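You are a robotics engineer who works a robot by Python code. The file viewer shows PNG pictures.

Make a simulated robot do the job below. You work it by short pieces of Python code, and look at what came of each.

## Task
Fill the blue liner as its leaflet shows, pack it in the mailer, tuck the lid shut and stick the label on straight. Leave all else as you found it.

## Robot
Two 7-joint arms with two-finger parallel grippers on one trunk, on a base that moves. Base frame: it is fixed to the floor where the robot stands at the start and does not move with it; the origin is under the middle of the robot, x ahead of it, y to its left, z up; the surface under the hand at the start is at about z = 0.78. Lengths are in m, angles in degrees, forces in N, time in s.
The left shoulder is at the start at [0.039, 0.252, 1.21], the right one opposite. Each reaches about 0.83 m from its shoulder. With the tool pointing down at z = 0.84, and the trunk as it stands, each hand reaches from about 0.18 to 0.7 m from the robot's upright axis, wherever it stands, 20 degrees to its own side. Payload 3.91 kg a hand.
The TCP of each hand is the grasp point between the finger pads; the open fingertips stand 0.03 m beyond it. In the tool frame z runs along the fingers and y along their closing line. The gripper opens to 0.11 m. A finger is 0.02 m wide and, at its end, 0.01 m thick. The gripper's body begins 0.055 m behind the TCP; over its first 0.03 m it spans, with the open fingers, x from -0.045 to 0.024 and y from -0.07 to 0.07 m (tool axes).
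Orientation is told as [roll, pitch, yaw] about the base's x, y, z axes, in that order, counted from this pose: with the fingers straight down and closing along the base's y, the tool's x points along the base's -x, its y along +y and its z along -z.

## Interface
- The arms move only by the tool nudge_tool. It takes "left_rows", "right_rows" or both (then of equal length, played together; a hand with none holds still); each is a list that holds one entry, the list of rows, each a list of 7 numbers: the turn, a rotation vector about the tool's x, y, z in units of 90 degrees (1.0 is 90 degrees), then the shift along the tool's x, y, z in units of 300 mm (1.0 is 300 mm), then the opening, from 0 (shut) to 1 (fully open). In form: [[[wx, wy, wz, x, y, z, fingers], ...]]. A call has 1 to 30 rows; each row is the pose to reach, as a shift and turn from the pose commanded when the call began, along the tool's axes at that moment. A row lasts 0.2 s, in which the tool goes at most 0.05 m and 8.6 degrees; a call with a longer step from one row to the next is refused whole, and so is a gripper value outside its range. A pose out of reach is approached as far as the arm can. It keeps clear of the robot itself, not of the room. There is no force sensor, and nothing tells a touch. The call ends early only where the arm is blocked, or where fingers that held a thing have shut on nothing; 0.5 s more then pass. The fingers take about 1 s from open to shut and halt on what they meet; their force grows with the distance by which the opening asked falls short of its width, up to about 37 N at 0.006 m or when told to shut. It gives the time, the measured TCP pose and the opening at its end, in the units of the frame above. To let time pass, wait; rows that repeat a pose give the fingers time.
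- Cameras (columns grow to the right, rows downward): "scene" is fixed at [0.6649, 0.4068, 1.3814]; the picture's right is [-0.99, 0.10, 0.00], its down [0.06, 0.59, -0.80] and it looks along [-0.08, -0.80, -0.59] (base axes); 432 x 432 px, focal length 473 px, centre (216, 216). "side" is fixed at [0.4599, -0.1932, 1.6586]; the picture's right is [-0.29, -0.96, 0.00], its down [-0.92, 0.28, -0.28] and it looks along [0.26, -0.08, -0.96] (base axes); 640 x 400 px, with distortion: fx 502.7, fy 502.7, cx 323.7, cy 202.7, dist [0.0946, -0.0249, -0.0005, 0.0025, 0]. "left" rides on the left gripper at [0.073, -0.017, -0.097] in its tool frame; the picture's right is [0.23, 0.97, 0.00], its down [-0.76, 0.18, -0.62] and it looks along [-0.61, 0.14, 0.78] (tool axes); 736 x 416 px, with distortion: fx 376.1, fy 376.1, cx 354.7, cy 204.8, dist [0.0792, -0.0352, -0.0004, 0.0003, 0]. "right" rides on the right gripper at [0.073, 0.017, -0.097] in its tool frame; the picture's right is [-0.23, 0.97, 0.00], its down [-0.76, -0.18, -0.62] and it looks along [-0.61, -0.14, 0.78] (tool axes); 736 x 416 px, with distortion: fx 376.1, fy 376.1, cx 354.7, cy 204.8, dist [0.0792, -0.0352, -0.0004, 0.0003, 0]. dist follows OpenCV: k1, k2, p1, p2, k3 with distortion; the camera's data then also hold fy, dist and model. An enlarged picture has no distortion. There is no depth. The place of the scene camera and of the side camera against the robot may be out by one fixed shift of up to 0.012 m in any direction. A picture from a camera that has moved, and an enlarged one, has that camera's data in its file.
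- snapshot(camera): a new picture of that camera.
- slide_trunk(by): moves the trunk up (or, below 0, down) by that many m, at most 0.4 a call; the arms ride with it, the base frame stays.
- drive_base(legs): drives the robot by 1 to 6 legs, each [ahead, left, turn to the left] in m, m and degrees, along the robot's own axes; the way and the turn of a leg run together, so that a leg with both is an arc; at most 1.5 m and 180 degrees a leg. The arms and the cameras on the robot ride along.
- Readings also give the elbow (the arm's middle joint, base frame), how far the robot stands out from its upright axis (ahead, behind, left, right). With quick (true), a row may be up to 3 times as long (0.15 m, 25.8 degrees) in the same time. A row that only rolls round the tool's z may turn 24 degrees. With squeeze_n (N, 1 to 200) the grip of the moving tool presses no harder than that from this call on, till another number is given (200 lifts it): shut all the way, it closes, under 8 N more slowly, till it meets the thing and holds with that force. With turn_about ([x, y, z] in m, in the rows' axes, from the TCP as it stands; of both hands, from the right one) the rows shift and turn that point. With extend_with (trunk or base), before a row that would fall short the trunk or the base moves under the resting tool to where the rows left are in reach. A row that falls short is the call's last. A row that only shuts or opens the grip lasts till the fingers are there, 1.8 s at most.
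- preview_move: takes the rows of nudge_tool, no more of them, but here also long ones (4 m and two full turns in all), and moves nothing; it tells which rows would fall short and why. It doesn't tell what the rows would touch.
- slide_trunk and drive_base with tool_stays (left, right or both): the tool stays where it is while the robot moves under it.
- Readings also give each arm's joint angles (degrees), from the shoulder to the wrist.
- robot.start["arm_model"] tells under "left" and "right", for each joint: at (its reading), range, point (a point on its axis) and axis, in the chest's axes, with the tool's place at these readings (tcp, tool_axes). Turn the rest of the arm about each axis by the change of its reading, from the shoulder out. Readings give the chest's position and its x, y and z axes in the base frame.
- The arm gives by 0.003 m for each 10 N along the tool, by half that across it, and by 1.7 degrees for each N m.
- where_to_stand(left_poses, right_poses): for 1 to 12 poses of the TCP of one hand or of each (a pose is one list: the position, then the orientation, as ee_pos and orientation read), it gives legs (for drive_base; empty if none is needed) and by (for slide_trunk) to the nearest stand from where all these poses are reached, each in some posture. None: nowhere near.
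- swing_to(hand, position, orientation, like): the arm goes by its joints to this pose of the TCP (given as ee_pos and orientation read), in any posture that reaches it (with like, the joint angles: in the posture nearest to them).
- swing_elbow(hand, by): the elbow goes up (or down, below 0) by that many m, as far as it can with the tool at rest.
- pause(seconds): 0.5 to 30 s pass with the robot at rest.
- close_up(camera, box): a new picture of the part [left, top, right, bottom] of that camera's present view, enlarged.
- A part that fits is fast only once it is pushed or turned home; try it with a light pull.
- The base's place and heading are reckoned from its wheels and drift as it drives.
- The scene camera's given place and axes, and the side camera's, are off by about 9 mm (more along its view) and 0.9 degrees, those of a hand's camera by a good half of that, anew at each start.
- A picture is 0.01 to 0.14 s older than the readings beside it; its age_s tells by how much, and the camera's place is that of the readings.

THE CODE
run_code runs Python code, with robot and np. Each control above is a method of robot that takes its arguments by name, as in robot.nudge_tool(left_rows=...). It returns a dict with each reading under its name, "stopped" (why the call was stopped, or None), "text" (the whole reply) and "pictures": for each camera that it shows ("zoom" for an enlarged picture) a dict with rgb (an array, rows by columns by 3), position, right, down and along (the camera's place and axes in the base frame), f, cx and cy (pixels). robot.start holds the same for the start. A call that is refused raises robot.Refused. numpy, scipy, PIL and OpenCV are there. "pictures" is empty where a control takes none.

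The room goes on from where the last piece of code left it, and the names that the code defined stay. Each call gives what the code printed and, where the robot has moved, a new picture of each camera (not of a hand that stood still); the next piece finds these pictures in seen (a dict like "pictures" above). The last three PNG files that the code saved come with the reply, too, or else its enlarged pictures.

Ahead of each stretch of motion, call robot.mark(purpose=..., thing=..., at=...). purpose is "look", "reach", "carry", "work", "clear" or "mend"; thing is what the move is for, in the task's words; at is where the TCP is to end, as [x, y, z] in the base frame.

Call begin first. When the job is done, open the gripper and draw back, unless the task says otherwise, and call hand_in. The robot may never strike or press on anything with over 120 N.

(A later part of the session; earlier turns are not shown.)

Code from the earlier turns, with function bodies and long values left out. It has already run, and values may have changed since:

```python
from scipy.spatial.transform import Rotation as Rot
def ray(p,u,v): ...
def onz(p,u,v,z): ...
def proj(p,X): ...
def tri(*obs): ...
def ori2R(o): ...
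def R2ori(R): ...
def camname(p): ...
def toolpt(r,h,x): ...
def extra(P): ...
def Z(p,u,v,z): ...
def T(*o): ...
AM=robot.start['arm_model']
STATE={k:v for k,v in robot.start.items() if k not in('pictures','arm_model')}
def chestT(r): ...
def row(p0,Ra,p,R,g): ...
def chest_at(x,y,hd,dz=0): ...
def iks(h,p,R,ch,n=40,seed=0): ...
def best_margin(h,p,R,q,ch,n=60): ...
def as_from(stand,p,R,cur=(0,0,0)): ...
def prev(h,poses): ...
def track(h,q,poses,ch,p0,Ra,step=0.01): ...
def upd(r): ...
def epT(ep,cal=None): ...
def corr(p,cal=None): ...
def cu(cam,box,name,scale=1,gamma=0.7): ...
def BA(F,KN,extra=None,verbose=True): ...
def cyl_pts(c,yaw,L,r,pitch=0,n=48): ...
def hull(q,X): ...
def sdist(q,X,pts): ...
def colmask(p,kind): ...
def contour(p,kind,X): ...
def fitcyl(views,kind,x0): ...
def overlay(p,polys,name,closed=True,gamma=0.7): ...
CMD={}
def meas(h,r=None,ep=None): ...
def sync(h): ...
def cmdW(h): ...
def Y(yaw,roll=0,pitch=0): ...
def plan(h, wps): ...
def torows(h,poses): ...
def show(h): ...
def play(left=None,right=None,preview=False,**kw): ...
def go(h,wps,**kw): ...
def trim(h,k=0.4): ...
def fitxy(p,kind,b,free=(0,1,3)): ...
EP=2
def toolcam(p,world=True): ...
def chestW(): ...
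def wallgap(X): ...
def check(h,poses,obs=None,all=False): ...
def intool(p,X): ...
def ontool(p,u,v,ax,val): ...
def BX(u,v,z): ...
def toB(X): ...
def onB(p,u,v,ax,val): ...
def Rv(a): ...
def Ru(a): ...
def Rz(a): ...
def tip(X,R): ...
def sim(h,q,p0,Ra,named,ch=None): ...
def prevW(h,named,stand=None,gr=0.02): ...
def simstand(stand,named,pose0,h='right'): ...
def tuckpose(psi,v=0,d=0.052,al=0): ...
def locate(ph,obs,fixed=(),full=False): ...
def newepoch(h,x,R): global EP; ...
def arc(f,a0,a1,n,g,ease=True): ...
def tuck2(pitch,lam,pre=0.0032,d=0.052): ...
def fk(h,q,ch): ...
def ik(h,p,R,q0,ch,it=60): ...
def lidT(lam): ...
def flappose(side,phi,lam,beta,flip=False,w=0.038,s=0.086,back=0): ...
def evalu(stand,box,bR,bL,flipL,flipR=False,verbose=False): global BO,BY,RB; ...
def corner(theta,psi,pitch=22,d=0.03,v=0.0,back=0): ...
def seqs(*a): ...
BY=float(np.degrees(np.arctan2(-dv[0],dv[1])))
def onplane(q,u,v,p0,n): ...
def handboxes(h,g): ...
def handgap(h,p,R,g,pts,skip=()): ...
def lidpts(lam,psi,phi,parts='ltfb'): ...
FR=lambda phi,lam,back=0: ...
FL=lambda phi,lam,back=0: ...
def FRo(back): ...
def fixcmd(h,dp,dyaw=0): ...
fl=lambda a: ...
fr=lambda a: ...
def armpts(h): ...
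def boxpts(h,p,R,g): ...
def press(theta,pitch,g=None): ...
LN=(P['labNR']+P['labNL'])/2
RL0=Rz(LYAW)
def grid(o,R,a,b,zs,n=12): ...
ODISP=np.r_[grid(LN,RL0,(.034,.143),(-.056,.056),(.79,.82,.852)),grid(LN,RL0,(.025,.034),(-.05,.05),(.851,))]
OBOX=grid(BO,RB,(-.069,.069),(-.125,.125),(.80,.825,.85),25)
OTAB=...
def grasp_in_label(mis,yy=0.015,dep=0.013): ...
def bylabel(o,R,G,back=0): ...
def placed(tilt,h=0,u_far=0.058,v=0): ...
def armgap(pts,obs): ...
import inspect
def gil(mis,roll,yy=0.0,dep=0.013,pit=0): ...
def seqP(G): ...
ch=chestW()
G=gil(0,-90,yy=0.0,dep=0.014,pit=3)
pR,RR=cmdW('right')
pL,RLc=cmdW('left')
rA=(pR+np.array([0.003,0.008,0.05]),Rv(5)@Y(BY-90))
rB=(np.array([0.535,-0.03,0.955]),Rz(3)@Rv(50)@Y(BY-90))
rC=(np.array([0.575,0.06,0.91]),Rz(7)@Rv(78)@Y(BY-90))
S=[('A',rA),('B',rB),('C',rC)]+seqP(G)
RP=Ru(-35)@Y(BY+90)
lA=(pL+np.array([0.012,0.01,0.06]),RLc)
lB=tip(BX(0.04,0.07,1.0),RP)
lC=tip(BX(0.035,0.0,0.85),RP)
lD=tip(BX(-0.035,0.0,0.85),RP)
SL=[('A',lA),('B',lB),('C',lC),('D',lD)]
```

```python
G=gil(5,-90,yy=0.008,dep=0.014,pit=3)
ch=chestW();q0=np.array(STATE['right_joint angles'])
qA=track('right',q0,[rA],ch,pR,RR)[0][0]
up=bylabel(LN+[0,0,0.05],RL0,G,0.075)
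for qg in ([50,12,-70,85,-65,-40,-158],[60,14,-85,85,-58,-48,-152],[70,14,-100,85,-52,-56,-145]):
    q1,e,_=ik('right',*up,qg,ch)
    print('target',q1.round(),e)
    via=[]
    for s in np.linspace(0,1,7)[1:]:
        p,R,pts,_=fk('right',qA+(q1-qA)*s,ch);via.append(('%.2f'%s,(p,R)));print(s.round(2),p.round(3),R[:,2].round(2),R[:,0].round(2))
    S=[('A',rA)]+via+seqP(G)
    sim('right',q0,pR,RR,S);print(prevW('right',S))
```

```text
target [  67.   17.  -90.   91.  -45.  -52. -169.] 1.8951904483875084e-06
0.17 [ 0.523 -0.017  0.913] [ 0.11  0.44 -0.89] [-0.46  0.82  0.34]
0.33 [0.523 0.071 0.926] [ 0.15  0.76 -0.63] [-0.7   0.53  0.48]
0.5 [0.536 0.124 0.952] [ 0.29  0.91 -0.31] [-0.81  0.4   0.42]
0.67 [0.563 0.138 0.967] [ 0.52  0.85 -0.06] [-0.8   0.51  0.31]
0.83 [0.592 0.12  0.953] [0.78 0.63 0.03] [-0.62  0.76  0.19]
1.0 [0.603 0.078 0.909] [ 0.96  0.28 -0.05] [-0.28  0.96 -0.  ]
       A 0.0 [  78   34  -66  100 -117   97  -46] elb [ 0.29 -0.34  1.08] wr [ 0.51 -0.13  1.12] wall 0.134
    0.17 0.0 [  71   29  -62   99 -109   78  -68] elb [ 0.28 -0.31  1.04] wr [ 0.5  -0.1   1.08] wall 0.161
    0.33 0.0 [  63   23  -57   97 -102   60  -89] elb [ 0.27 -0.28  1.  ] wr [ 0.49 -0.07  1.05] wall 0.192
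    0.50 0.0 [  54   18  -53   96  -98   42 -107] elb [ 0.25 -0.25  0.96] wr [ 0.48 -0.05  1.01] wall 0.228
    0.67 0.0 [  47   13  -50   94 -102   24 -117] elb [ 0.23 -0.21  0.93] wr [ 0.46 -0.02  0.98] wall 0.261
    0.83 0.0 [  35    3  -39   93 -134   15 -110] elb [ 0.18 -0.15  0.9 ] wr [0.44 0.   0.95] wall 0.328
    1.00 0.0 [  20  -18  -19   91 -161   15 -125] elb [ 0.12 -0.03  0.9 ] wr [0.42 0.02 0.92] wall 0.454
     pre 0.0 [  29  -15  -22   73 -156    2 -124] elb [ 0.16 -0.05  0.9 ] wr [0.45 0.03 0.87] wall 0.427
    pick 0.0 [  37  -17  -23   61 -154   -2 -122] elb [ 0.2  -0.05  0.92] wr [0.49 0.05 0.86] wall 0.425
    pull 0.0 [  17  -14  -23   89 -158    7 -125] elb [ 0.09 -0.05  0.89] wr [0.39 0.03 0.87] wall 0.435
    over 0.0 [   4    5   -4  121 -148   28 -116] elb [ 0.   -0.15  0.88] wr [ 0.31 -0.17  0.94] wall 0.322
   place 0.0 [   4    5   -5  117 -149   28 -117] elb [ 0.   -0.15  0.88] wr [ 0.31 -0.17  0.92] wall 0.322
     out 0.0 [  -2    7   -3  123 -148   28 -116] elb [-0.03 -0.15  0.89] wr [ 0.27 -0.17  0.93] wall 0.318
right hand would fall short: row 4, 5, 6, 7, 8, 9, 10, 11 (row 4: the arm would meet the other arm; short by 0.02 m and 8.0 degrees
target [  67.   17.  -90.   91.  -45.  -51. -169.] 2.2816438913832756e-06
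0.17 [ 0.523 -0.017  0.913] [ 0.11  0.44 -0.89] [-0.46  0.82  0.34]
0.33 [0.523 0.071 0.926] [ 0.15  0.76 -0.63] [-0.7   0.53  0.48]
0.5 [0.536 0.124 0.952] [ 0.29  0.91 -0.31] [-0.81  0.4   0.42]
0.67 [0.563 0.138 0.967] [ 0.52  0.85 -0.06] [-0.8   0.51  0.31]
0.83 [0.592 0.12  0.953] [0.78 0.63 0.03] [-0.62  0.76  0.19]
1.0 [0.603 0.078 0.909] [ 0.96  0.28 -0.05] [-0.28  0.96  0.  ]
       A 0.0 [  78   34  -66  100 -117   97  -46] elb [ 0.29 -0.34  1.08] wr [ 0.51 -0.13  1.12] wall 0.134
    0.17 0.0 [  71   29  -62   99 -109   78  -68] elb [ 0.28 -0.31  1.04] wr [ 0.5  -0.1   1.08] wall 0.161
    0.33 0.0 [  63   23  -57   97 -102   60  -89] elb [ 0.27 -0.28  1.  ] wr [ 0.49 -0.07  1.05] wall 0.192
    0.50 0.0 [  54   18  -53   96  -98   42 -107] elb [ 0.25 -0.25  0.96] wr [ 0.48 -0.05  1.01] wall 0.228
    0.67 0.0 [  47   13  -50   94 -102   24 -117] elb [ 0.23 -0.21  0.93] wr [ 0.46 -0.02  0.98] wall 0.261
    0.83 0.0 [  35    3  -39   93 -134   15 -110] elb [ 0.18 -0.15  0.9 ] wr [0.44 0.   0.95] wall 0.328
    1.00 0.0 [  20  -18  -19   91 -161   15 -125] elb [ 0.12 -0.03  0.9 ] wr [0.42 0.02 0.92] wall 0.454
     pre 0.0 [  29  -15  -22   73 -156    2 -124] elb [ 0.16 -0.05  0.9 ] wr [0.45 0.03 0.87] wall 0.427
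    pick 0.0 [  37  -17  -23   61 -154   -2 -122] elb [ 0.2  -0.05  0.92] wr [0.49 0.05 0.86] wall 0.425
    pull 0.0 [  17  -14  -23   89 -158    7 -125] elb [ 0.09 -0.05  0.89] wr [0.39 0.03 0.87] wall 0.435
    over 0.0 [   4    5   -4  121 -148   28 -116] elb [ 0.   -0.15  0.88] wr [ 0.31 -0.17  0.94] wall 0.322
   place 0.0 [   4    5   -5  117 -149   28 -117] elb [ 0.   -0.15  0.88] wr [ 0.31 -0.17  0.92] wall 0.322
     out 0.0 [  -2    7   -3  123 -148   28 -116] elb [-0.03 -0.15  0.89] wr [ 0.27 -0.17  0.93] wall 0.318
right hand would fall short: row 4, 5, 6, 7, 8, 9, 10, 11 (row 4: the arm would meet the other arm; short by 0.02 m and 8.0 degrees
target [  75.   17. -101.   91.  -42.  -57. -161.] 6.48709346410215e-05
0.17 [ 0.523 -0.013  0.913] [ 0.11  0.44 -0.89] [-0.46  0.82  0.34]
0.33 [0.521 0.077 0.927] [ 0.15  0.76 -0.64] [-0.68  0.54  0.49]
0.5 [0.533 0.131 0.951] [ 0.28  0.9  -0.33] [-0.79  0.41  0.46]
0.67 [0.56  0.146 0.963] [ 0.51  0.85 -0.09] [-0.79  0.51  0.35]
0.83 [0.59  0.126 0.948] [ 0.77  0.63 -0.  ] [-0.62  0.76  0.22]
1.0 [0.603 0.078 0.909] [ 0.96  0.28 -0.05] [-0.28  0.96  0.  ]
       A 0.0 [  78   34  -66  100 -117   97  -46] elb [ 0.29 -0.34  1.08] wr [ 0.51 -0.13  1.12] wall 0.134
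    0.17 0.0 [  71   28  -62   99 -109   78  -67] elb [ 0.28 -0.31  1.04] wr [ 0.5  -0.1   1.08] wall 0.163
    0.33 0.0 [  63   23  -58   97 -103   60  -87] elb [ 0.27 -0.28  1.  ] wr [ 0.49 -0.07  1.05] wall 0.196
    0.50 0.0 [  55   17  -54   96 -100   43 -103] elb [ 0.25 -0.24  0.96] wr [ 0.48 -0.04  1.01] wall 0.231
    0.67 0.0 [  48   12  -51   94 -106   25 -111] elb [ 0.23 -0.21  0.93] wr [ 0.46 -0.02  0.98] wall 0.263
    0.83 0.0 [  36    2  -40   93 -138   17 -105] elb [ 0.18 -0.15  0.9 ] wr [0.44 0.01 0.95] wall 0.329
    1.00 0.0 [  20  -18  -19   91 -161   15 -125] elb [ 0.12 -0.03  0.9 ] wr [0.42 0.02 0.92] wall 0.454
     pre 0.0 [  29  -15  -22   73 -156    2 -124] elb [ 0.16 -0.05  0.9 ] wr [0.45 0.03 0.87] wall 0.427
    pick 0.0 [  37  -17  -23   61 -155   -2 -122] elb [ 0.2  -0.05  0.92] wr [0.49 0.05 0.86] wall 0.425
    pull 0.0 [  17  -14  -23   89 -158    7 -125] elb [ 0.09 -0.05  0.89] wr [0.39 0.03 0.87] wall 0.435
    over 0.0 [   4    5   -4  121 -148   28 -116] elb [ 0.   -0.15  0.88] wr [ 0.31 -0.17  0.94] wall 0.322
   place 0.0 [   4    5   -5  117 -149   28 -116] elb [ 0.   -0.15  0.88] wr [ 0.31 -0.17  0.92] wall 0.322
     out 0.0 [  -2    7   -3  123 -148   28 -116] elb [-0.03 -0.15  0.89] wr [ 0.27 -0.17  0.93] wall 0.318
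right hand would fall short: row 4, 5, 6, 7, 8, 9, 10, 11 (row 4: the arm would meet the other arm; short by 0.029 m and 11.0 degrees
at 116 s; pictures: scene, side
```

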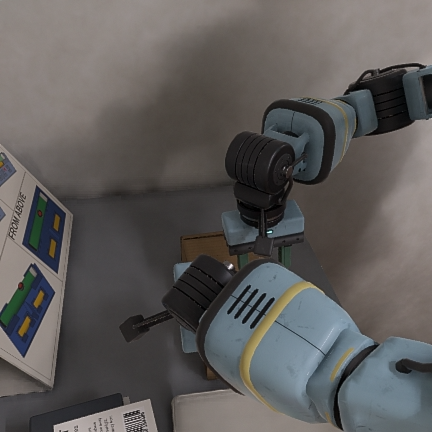

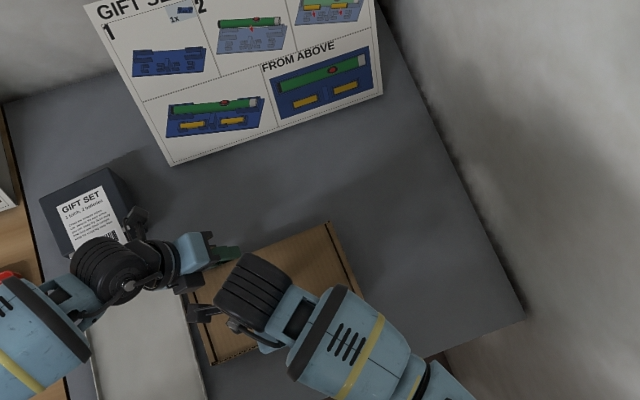

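```python
ch=chestW();q0=np.array(STATE['left_joint angles']);rg=np.array(AM['left']['range'])
rH=tip(BX(0.045,-0.03,0.96),Y(BY-90))
sim('right',STATE['right_joint angles'],pR,RR,[('hover',rH)])
ORH=boxpts('right',*rH,0.03)
lA=(pL+np.array([0.012,0.015,0.05]),RLc)
lB=(np.array([0.62,0.02,0.96]),Ru(-45)@Y(BY+180))
qB=sim('left',q0,pL,RLc,[('A',lA),('B',lB)])
for roll,qgs in((-90,([56,25,-82,87,-58,-55,22],[66,25,-97,87,-50,-60,28])),(90,([68,21,-96,77,-48,-64,-151],))):
  for mis in(-25,-32):
    G=gil(mis,roll,yy=0.005,dep=0.013,pit=3)
    up=bylabel(LN+[0,0,0.04],RL0,G,0.06)
    for qg in qgs:
        q1,e,_=ik('left',*up,qg,ch)
        print('== roll',roll,'mis',mis,'target',q1.round(),round(e,4))
        for s in np.linspace(0,1,7):
            p,R,pts,_=fk('left',qB+(q1-qB)*s,ch);print('   ',s.round(2),p.round(3),R[:,2].round(2),[handgap('left',p,R,0.025,o)[0] for o in(ODISP,OBOX,OTAB,ORH)])
        sim('left',q1,*up,seqP(G))
```

```text
hover 0.0 [  91   25  -64   72 -111  102  -63] elb [ 0.34 -0.3   1.13] wr [ 0.61 -0.17  1.18] wall 0.169
       A 0.0 [ 95   3 -98  50 -71  43  50] elb [0.46 0.3  1.13] wr [0.64 0.06 1.06] wall 0.531
       B 0.0 [100  25 -99  82 -74  36  60] elb [0.47 0.42 1.16] wr [0.61 0.15 1.09] wall 0.631
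== roll -90 mis -25 target [ 55.  29. -78. 100. -48. -66.   7.] 0.0
    0.0 [0.62 0.02 0.96] [ 0.05 -0.71 -0.71] [0.125, 0.077, 0.131, 0.092]
    0.17 [ 0.605 -0.014  0.962] [ 0.1  -0.88 -0.47] [0.13, 0.078, 0.142, 0.084]
    0.33 [ 0.602 -0.027  0.969] [ 0.24 -0.94 -0.23] [0.119, 0.09, 0.135, 0.089]
    0.5 [ 0.61  -0.016  0.971] [ 0.44 -0.9  -0.05] [0.108, 0.078, 0.125, 0.09]
    0.67 [0.621 0.015 0.961] [ 0.66 -0.75  0.05] [0.099, 0.074, 0.108, 0.108]
    0.83 [0.626 0.064 0.936] [ 0.85 -0.52  0.04] [0.092, 0.084, 0.083, 0.16]
    1.0 [0.616 0.126 0.898] [ 0.97 -0.23 -0.05] [0.067, 0.118, 0.053, 0.222]
     pre 0.0 [ 55  25 -79  89 -52 -62  14] elb [0.36 0.44 0.96] wr [0.45 0.17 0.87] wall 0.651
    pick 0.0 [ 58  22 -79  80 -51 -57  17] elb [0.37 0.42 0.97] wr [0.49 0.16 0.86] wall 0.64
    pull 0.0 [ 51  23 -81  96 -53 -70   8] elb [0.34 0.43 0.95] wr [0.39 0.14 0.87] wall 0.626
    over 0.0 [ 53  -9 -83  79 -47 -73  -3] elb [0.32 0.25 0.95] wr [ 0.32 -0.06  0.94] wall 0.435
   place 0.0 [ 52 -10 -83  75 -45 -70   1] elb [0.31 0.25 0.94] wr [ 0.32 -0.06  0.91] wall 0.435
     out 0.0 [ 49  -7 -85  83 -47 -75  -2] elb [0.3  0.26 0.93] wr [ 0.28 -0.04  0.92] wall 0.451
== roll -90 mis -25 target [ 67.  29. -93. 100. -42. -73.  15.] 0.0
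    0.0 [0.62 0.02 0.96] [ 0.05 -0.71 -0.71] [0.125, 0.077, 0.131, 0.092]
    0.17 [ 0.609 -0.011  0.962] [ 0.12 -0.87 -0.48] [0.13, 0.078, 0.141, 0.086]
    0.33 [ 0.609 -0.021  0.968] [ 0.26 -0.93 -0.26] [0.117, 0.088, 0.135, 0.091]
    0.5 [ 0.617 -0.01   0.968] [ 0.45 -0.89 -0.08] [0.104, 0.08, 0.124, 0.095]
    0.67 [0.626 0.02  0.956] [ 0.67 -0.74  0.01] [0.095, 0.076, 0.106, 0.115]
    0.83 [0.628 0.067 0.932] [ 0.86 -0.52  0.02] [0.087, 0.083, 0.081, 0.165]
    1.0 [0.616 0.126 0.898] [ 0.97 -0.23 -0.05] [0.067, 0.118, 0.053, 0.222]
     pre 0.0 [ 65  26 -94  89 -45 -69  21] elb [0.39 0.44 1.  ] wr [0.45 0.17 0.87] wall 0.651
    pick 0.0 [ 67  22 -93  80 -44 -64  24] elb [0.4  0.42 1.  ] wr [0.49 0.16 0.86] wall 0.64
    pull 0.0 [ 62  23 -95  96 -46 -78  16] elb [0.38 0.43 0.98] wr [0.39 0.14 0.87] wall 0.626
    over 0.0 [ 63  -9 -93  79 -38 -80   4] elb [0.35 0.24 0.98] wr [ 0.32 -0.06  0.94] wall 0.435
   place 0.0 [ 60  -9 -93  75 -36 -76   8] elb [0.34 0.24 0.97] wr [ 0.32 -0.06  0.91] wall 0.435
     out 0.0 [ 58  -7 -95  83 -37 -82   5] elb [0.34 0.26 0.96] wr [ 0.28 -0.04  0.92] wall 0.451
== roll -90 mis -32 target [ 57.  34. -80. 101. -48. -58.  11.] 0.0001
    0.0 [0.62 0.02 0.96] [ 0.05 -0.71 -0.71] [0.125, 0.077, 0.131, 0.092]
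    0.17 [ 0.606 -0.006  0.959] [ 0.1  -0.86 -0.49] [0.128, 0.074, 0.136, 0.091]
    0.33 [ 0.603 -0.013  0.962] [ 0.22 -0.93 -0.28] [0.113, 0.082, 0.131, 0.101]
    0.5 [ 0.61  -0.     0.961] [ 0.4  -0.91 -0.11] [0.1, 0.084, 0.119, 0.105]
    0.67 [0.619 0.031 0.951] [ 0.61 -0.79 -0.01] [0.093, 0.079, 0.103, 0.124]
    0.83 [0.625 0.077 0.93 ] [ 0.8  -0.6   0.01] [0.087, 0.086, 0.08, 0.172]
    1.0 [0.619 0.136 0.898] [ 0.93 -0.35 -0.05] [0.063, 0.13, 0.053, 0.236]
     pre 0.0 [ 56  29 -81  90 -54 -54  18] elb [0.36 0.47 0.97] wr [0.46 0.2  0.87] wall 0.681
    pick 0.0 [ 59  25 -80  81 -54 -50  21] elb [0.37 0.44 0.98] wr [0.5  0.18 0.86] wall 0.665
    pull 0.0 [ 53  27 -82  98 -54 -62  11] elb [0.34 0.45 0.96] wr [0.4  0.16 0.87] wall 0.651
    over 0.0 [ 55  -5 -84  84 -45 -67  -3] elb [0.33 0.27 0.95] wr [ 0.33 -0.03  0.94] wall 0.459
   place 0.0 [ 53  -5 -84  79 -43 -64   1] elb [0.33 0.27 0.94] wr [ 0.33 -0.03  0.91] wall 0.459
     out 0.0 [ 50  -2 -86  88 -44 -69  -2] elb [0.32 0.29 0.93] wr [ 0.3  -0.02  0.92] wall 0.479
== roll -90 mis -32 target [ 69.  34. -95. 101. -44. -65.  19.] 0.0
    0.0 [0.62 0.02 0.96] [ 0.05 -0.71 -0.71] [0.125, 0.077, 0.131, 0.092]
    0.17 [ 0.61  -0.002  0.959] [ 0.11 -0.86 -0.5 ] [0.128, 0.074, 0.135, 0.093]
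    0.33 [ 0.61  -0.008  0.96 ] [ 0.24 -0.92 -0.3 ] [0.112, 0.079, 0.131, 0.103]
    0.5 [0.616 0.005 0.958] [ 0.42 -0.9  -0.14] [0.097, 0.08, 0.118, 0.111]
    0.67 [0.624 0.035 0.947] [ 0.62 -0.79 -0.04] [0.091, 0.076, 0.101, 0.131]
    0.83 [0.627 0.08  0.927] [ 0.8  -0.6  -0.01] [0.083, 0.086, 0.079, 0.176]
    1.0 [0.619 0.136 0.898] [ 0.93 -0.35 -0.05] [0.063, 0.13, 0.053, 0.236]
     pre 0.0 [ 67  30 -96  90 -49 -62  25] elb [0.39 0.46 1.01] wr [0.46 0.2  0.87] wall 0.681
    pick 0.0 [ 69  26 -95  81 -48 -57  28] elb [0.4  0.44 1.01] wr [0.5  0.18 0.86] wall 0.665
    pull 0.0 [ 64  27 -97  98 -48 -71  18] elb [0.38 0.45 0.99] wr [0.4  0.16 0.87] wall 0.651
    over 0.0 [ 64  -5 -95  84 -37 -73   5] elb [0.37 0.27 0.98] wr [ 0.33 -0.03  0.94] wall 0.459
   place 0.0 [ 62  -5 -95  79 -36 -70   9] elb [0.36 0.27 0.97] wr [ 0.33 -0.03  0.91] wall 0.459
     out 0.0 [ 60  -2 -96  88 -37 -76   6] elb [0.36 0.28 0.96] wr [ 0.3  -0.02  0.92] wall 0.479
== roll 90 mis -25 target [  68.   29.  -95.  100.  -41.  -74. -164.] 0.0
    0.0 [0.62 0.02 0.96] [ 0.05 -0.71 -0.71] [0.125, 0.077, 0.131, 0.092]
    0.17 [ 0.61  -0.011  0.962] [ 0.12 -0.87 -0.48] [0.129, 0.077, 0.139, 0.082]
    0.33 [ 0.61  -0.021  0.968] [ 0.26 -0.93 -0.26] [0.127, 0.091, 0.144, 0.098]
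    0.5 [ 0.618 -0.01   0.967] [ 0.46 -0.89 -0.08] [0.126, 0.098, 0.135, 0.107]
    0.67 [0.627 0.02  0.956] [ 0.67 -0.74  0.01] [0.128, 0.076, 0.101, 0.129]
    0.83 [0.629 0.067 0.932] [ 0.86 -0.52  0.01] [0.092, 0.081, 0.075, 0.165]
    1.0 [0.616 0.126 0.898] [ 0.97 -0.23 -0.05] [0.067, 0.086, 0.053, 0.209]
     pre 0.0 [  66   26  -96   89  -45  -70 -158] elb [0.39 0.44 1.  ] wr [0.45 0.17 0.87] wall 0.651
    pick 0.0 [  68   22  -95   80  -44  -65 -155] elb [0.4  0.42 1.  ] wr [0.49 0.16 0.86] wall 0.64
    pull 0.0 [  63   23  -97   96  -45  -79 -164] elb [0.38 0.43 0.98] wr [0.39 0.14 0.87] wall 0.626
    over 0.0 [  70  -10 -102   79  -30  -84 -169] elb [0.38 0.24 1.01] wr [ 0.32 -0.06  0.94] wall 0.435
   place 0.0 [  67  -10 -102   75  -28  -80 -166] elb [0.37 0.24 1.  ] wr [ 0.32 -0.06  0.91] wall 0.435
     out 0.0 [  66   -8 -103   83  -29  -87 -168] elb [0.37 0.25 0.99] wr [ 0.28 -0.04  0.92] wall 0.451
== roll 90 mis -32 target [  70.   34.  -97.  101.  -44.  -66. -160.] 0.0
    0.0 [0.62 0.02 0.96] [ 0.05 -0.71 -0.71] [0.125, 0.077, 0.131, 0.092]
    0.17 [ 0.611 -0.002  0.959] [ 0.11 -0.86 -0.5 ] [0.126, 0.072, 0.133, 0.089]
    0.33 [ 0.61  -0.007  0.96 ] [ 0.24 -0.92 -0.3 ] [0.121, 0.082, 0.139, 0.109]
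    0.5 [0.616 0.005 0.957] [ 0.42 -0.9  -0.14] [0.118, 0.093, 0.13, 0.122]
    0.67 [0.624 0.035 0.947] [ 0.62 -0.79 -0.04] [0.119, 0.077, 0.1, 0.143]
    0.83 [0.627 0.08  0.926] [ 0.8  -0.6  -0.02] [0.09, 0.085, 0.075, 0.183]
    1.0 [0.619 0.136 0.898] [ 0.93 -0.35 -0.05] [0.063, 0.106, 0.053, 0.226]
     pre 0.0 [  68   30  -98   90  -48  -63 -154] elb [0.4  0.46 1.01] wr [0.46 0.2  0.87] wall 0.681
    pick 0.0 [  70   25  -97   81  -47  -58 -151] elb [0.41 0.44 1.01] wr [0.5  0.18 0.86] wall 0.665
    pull 0.0 [  65   27  -99   98  -47  -72 -161] elb [0.39 0.45 0.99] wr [0.4  0.16 0.87] wall 0.651
    over 0.0 [  71   -5 -102   84  -31  -77 -169] elb [0.39 0.26 1.01] wr [ 0.33 -0.03  0.94] wall 0.459
   place 0.0 [  68   -6 -102   79  -30  -73 -165] elb [0.38 0.26 0.99] wr [ 0.33 -0.03  0.91] wall 0.459
     out 0.0 [  67   -3 -103   88  -31  -80 -168] elb [0.38 0.28 0.99] wr [ 0.3  -0.02  0.92] wall 0.479
at 116 s; pictures: none, as the robot has not moved
```

```python
rH=tip(BX(0.04,-0.035,0.955),Y(BY-90))
robot.mark(purpose='clear',thing='mailer lid',at=rH[0].tolist())
go('right',[(3,pR+[0.002,-0.002,0.025],Rv(-5)@Y(BY-90),0.05),(5,*rH,0.02)])
a=cu('left',[0,0,736,416],'a');b=cu('scene',[150,200,330,380],'b',2);c=cu('side',[170,200,400,400],'c',1.5)
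```

```text
right at [ 0.6038 -0.1714  0.9856] [  0.2   0.1 -86.1] err mm [-1.7 -0.1  0.6] deg [ 0.1 -0.2 -0.3] grip 0.0201 elbow [0.328, -0.3081, 1.1275] q [89.8, 26.5, -64.4, 73.9, -110.7, 101.1, -62.3]
at 118 s; pictures: scene, right, side, a.png, b.png, c.png
```

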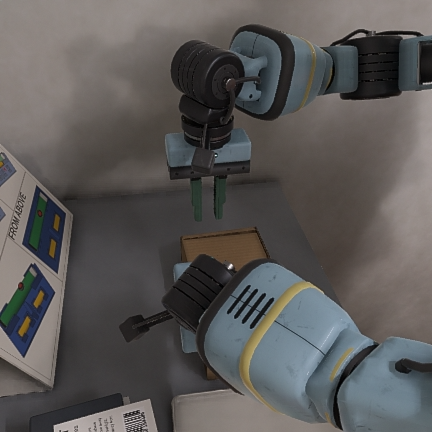

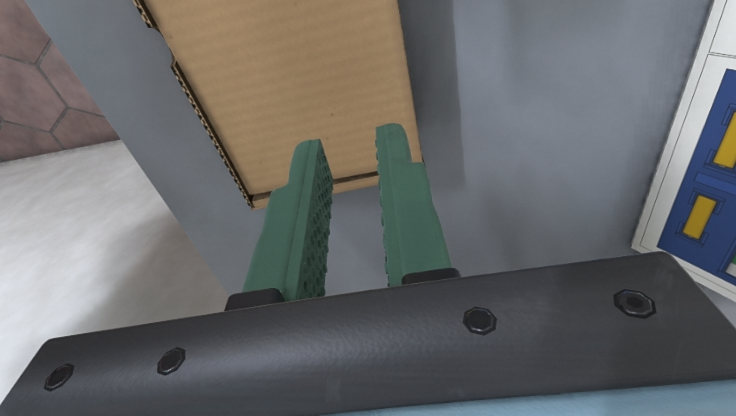

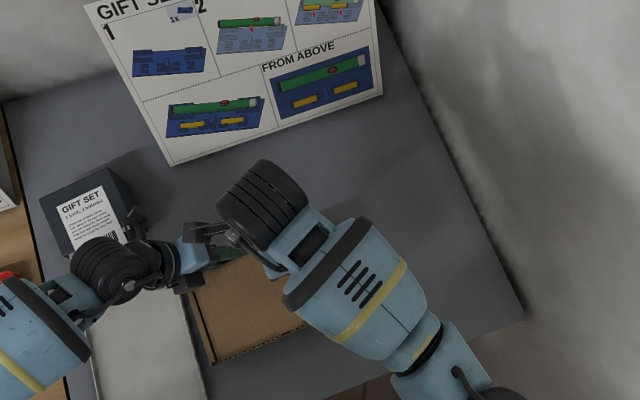

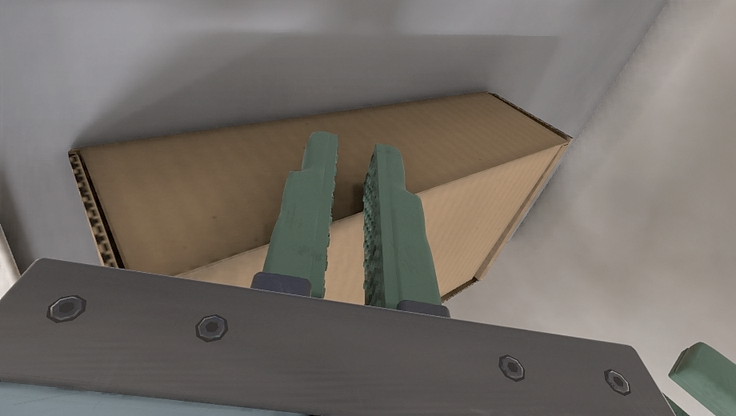

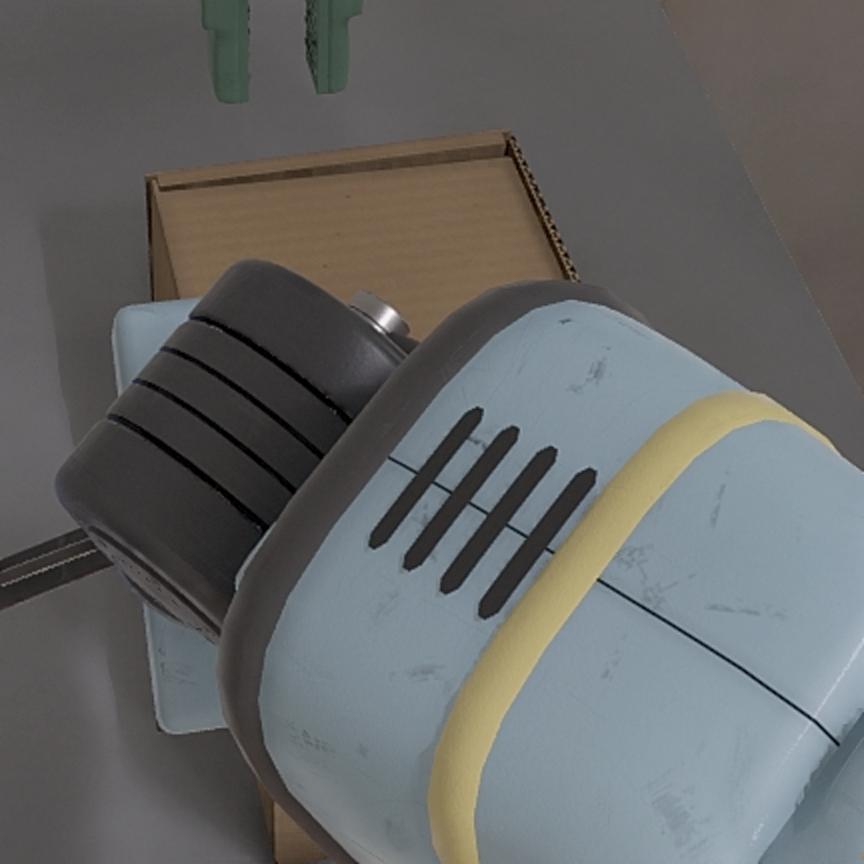

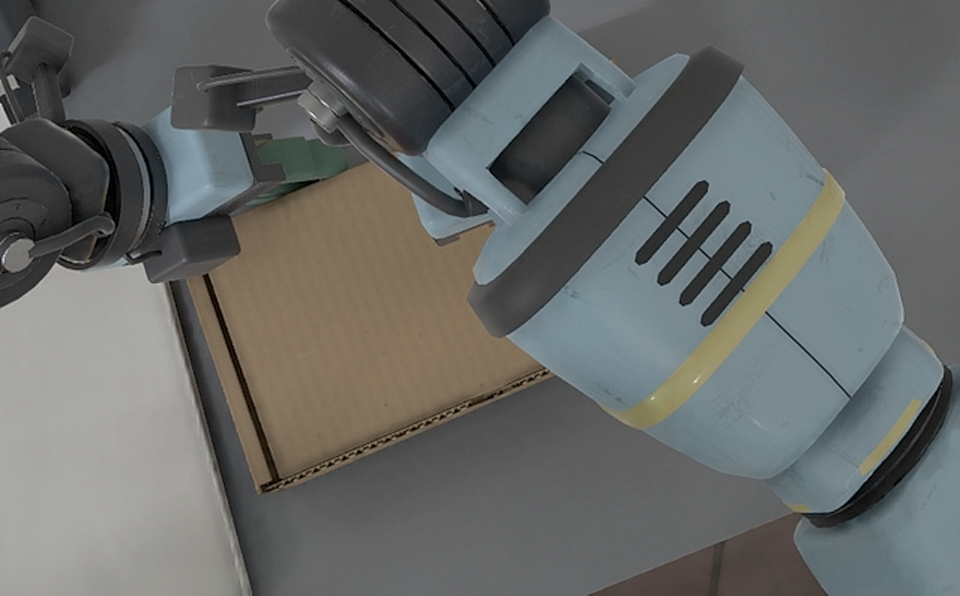

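```python
G=gil(-28,-90,yy=0.003,dep=0.013,pit=3)
up=bylabel(LN+[0,0,0.035],RL0,G,0.055)
lA=(pL+np.array([0.012,0.015,0.045]),RLc)
lB=(np.array([0.635,0.01,0.96]),Ru(-45)@Y(BY+180))
robot.mark(purpose='reach',thing='label',at=bylabel(LN,RL0,G)[0].tolist())
go('left',[(3,*lA,0.016),(4,*lB,0.028)])
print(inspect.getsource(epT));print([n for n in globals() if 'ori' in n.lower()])
ch=chestW();qB=np.array(STATE['left_joint angles']);q1,e,_=ik('left',*up,[62,30,-87,98,-46,-65,14],ch);print(q1.round(),e)
ORH=boxpts('right',*rH,0.02)
for s in np.linspace(0,1,7):
    p,R,pts,_=fk('left',qB+(q1-qB)*s,ch);print('   ',s.round(2),p.round(3),R[:,2].round(2),[handgap('left',p,R,0.028,o)[0] for o in(ODISP,OBOX,OTAB,ORH)])
```

```text
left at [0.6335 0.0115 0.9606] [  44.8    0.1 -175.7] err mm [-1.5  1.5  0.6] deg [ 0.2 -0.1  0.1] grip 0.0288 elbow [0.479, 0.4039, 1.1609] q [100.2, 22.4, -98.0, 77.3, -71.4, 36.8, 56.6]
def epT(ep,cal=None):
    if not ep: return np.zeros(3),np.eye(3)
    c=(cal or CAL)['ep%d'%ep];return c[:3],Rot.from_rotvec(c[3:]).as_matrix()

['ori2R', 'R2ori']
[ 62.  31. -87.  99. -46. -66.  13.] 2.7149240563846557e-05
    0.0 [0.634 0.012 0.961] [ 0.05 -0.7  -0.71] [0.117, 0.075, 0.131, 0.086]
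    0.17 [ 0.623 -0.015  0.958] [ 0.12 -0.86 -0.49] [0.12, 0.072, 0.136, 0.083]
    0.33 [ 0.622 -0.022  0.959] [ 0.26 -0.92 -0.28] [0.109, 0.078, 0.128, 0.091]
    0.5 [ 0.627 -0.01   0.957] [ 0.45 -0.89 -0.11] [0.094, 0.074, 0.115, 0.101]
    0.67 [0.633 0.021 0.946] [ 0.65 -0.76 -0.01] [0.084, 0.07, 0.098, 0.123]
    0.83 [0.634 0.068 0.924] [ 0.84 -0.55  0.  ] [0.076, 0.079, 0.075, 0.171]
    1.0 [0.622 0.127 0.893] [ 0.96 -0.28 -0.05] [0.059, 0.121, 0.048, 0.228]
at 120 s; pictures: scene, left, side
```

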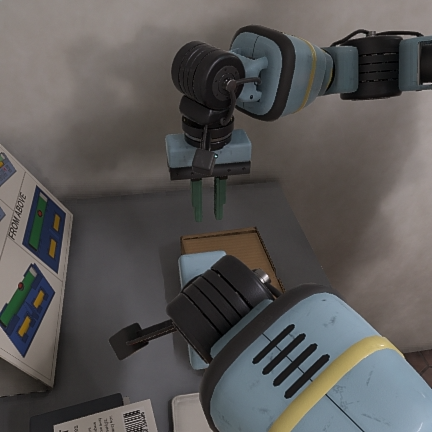

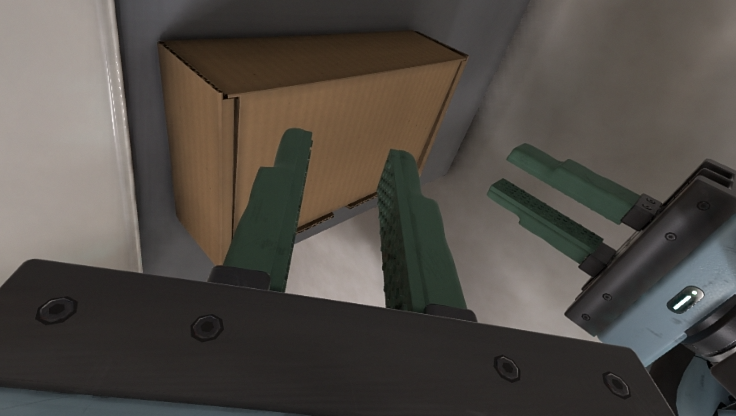

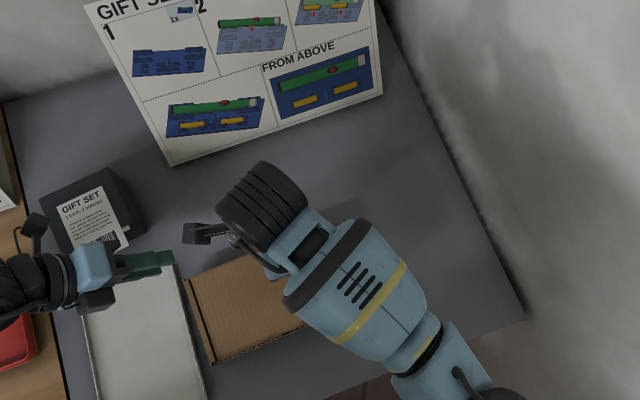

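```python
t_,E_=epT(EP)
pb=E_.T@(up[0]-t_);ob=R2ori(E_.T@up[1]);print(pb,ob,np.abs(ori2R(ob)-E_.T@up[1]).max())
r=upd(robot.swing_to(hand='left',position=[float(x) for x in pb],orientation=[float(x) for x in ob],like=[float(x) for x in q1]))
print(r['text'])
m=meas('left');print(m[0]-up[0],np.degrees(Rot.from_matrix(m[1]@up[1].T).as_rotvec()))
a=cu('left',[0,0,736,416],'a');b=cu('scene',[40,280,300,432],'b',2);c=cu('side',[20,160,220,360],'c',1.5)
```

```text
[0.621  0.1218 0.8927] [  87.       -0.     -106.9186] 3.3306690738754696e-16
t: 123.4
left_ee_pos: [0.6208, 0.1226, 0.8929]
left_orientation: [87.2, 0.2, -106.8]
left_grip_width: 0.0288
left_joint angles: [63.9, 30.6, -89.6, 98.5, -45.1, -67.1, 14.7]
left_elbow: [0.387, 0.4636, 0.9996]
right_ee_pos: [0.6006, -0.1754, 0.9837]
right_orientation: [0.2, 0.0, -86.5]
right_grip_width: 0.0201
right_joint angles: [89.7, 26.5, -64.5, 74.0, -110.8, 101.0, -62.2]
right_elbow: [0.3268, -0.3066, 1.1237]
trunk travel left (down, up): [-0.466, 0.049]
robot x, y, heading: [0.0637, 0.1215, -10.4]
stands out: [0.643, 0.28, 0.458, 0.457]
chest position: [0.0825, 0.1182, 1.2163]
chest axes: [[0.9355, -0.1718, -0.3089], [0.1806, 0.9836, 0.0], [0.3038, -0.0558, 0.9511]]
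[-0.0002  0.0008  0.0002] [ 0.1349 -0.2486  0.1183]
at 123 s; pictures: scene, left, side, a.png, b.png, c.png
```

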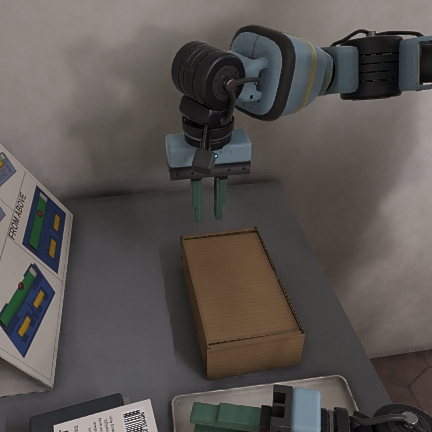

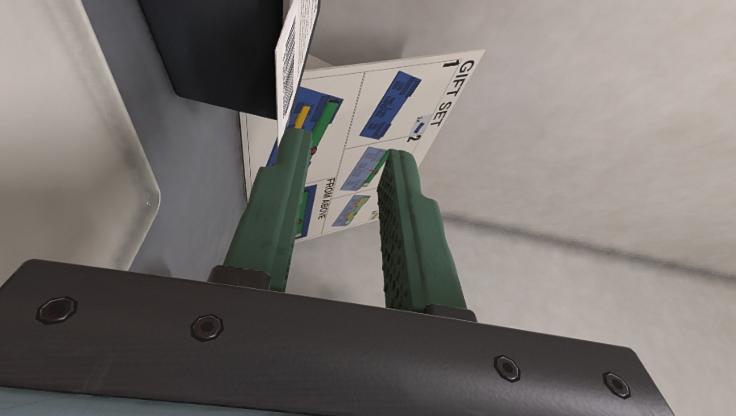

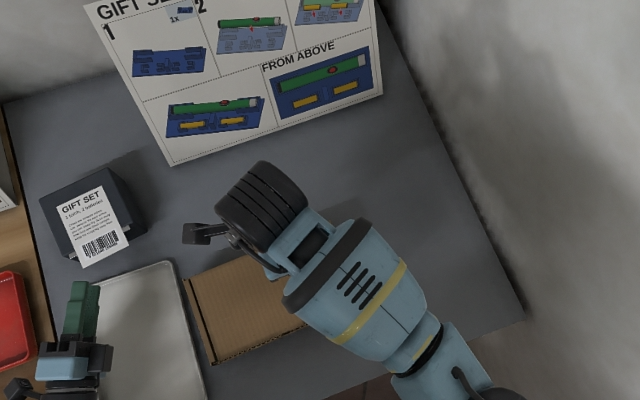

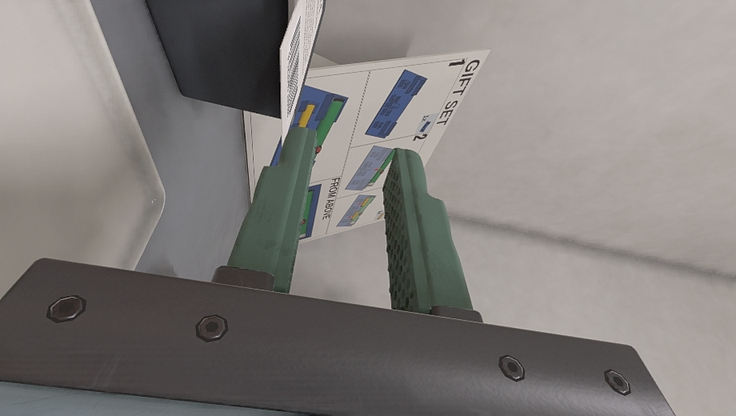

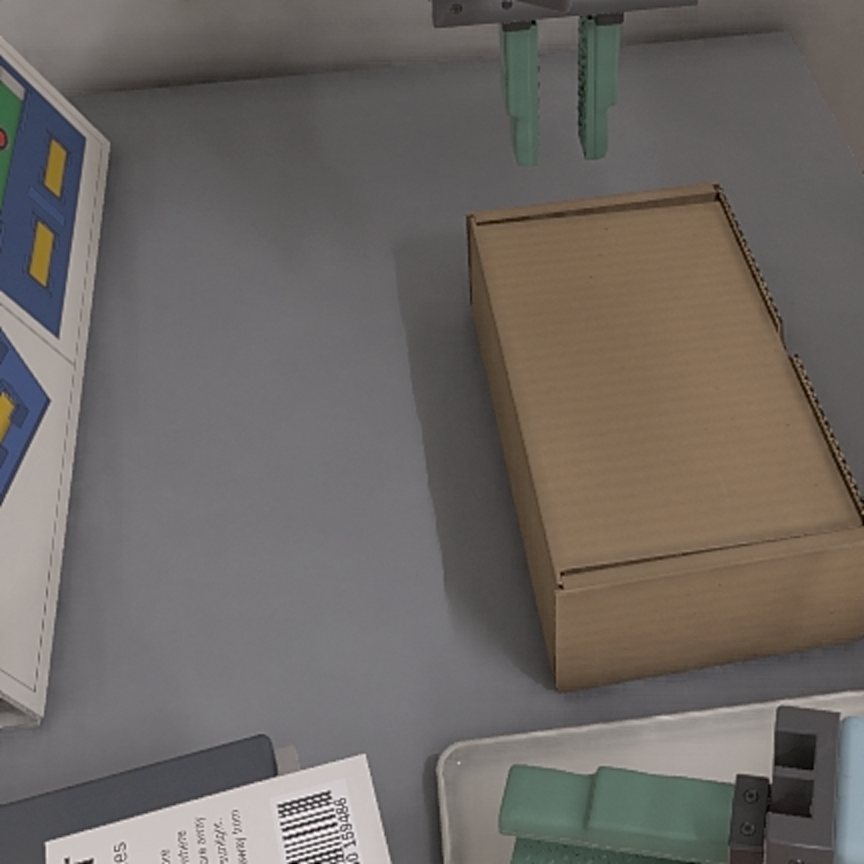

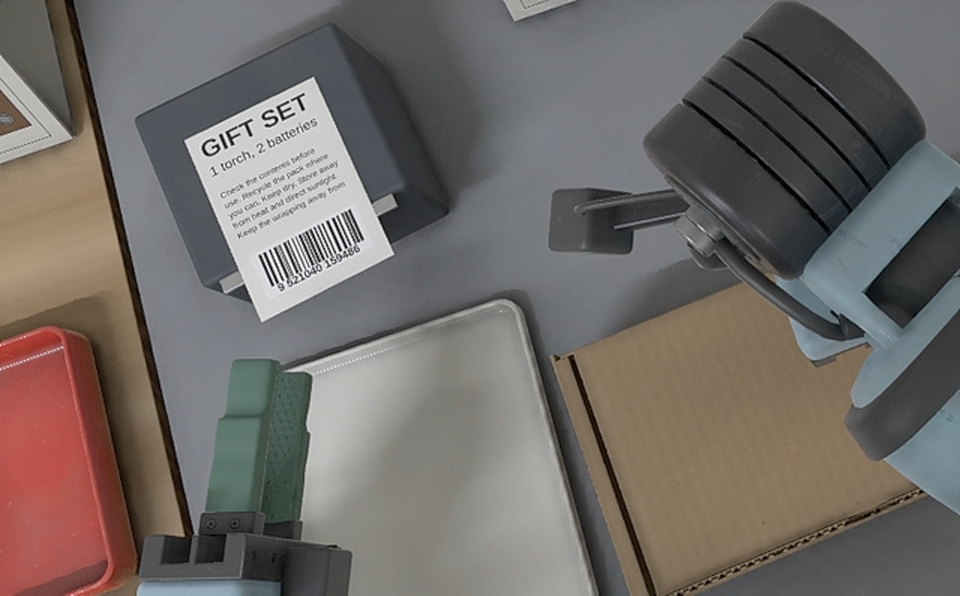

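```python
CMD['left']=(E_.T@(up[0]-t_),E_.T@up[1])
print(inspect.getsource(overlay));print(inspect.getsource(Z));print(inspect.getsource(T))
def labpoly(o,R): return [o+R@np.array(x) for x in([0,-.0375,0],[0,.0375,0],[.114,.0375,0],[.114,-.0375,0],[0,-.0375,0])]
a=cu('left',[180,0,480,170],'a',1.5);overlay(a,[labpoly(LN,RL0)],'a')
print([np.round(proj(corr(a),X),1) for X in labpoly(LN,RL0)])
b=cu('scene',[170,215,320,365],'b',2.5)
def rect(u0,u1,v0,v1,z): return [BX(u0,v0,z),BX(u1,v0,z),BX(u1,v1,z),BX(u0,v1,z),BX(u0,v0,z)]
print([np.round(proj(corr(b),X),1) for X in rect(-.0693,.0693,-.1255,.1255,.849)])
overlay(c,[labpoly(LN,RL0),rect(-.0693,.0693,-.1255,.1255,.849)],'c')
```

```text
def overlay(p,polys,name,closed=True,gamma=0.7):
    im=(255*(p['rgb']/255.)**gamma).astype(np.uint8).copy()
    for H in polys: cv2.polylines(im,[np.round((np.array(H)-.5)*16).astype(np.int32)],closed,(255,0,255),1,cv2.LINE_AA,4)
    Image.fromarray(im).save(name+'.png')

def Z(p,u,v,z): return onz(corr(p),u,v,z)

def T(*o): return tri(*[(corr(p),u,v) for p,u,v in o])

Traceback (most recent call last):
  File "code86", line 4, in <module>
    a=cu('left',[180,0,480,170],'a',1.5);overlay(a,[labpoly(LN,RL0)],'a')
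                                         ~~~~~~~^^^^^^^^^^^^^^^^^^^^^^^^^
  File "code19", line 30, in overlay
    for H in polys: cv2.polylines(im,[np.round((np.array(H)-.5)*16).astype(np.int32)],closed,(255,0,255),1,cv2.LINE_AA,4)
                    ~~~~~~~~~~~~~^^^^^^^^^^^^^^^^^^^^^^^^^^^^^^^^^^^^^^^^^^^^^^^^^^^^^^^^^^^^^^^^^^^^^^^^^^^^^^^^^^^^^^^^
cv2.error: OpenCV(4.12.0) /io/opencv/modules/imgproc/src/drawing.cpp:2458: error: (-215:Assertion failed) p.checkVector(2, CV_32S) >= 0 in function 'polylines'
at 123 s; pictures: a.png
```

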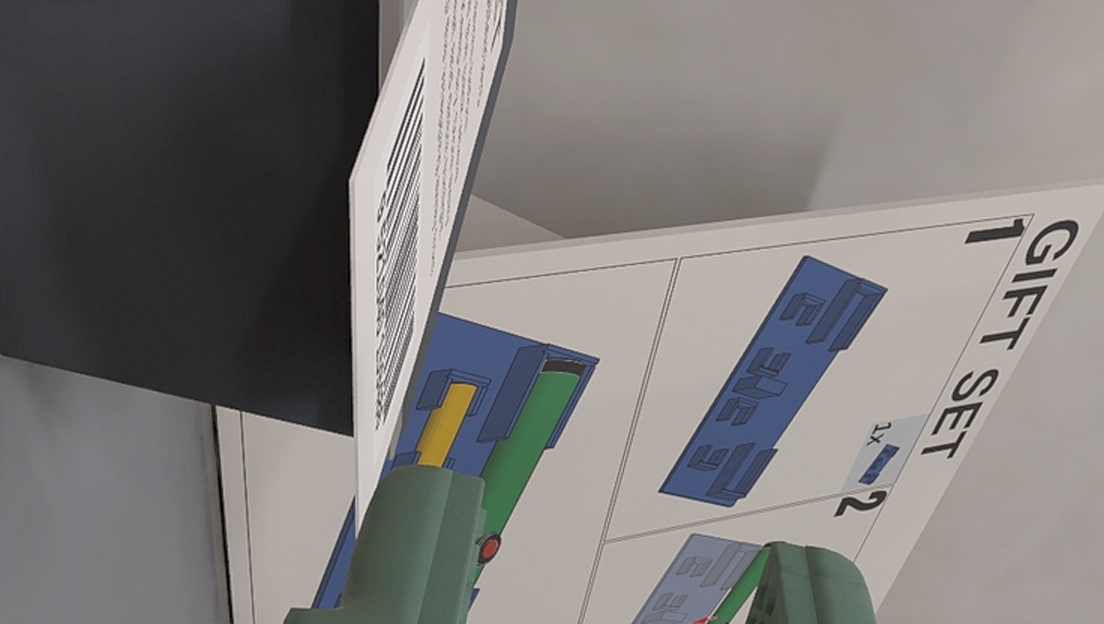

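```python
def ov(p,polys,name): overlay(p,[[proj(corr(p),X) for X in H] for H in polys],name)
ov(a,[labpoly(LN,RL0)],'a')
print([np.round(proj(corr(a),X),1) for X in labpoly(LN,RL0)])
b=cu('scene',[165,215,315,365],'b',2.5)
def rect(u0,u1,v0,v1,z): return [BX(u0,v0,z),BX(u1,v0,z),BX(u1,v1,z),BX(u0,v1,z),BX(u0,v0,z)]
print([np.round(proj(corr(b),X),1) for X in rect(-.0693,.0693,-.1255,.1255,.849)])
ov(c,[labpoly(LN,RL0),rect(-.0693,.0693,-.1255,.1255,.849)],'c')
print(T((a,352,180),(c,262,322)))
```

```text
[array([329.4, 574.3]), array([305.7, 220.8]), array([ 509.8, -388.4]), array([476.5,  59.7]), array([329.4, 574.3])]
[array([665.1,  89.4]), array([121.9, 150.1]), array([293.1, 969. ]), array([992.8, 863.9]), array([665.1,  89.4])]
(array([0.6853, 0.1355, 0.856 ]), [0.0031, 0.0031])
at 123 s; pictures: a.png, b.png, c.png
```

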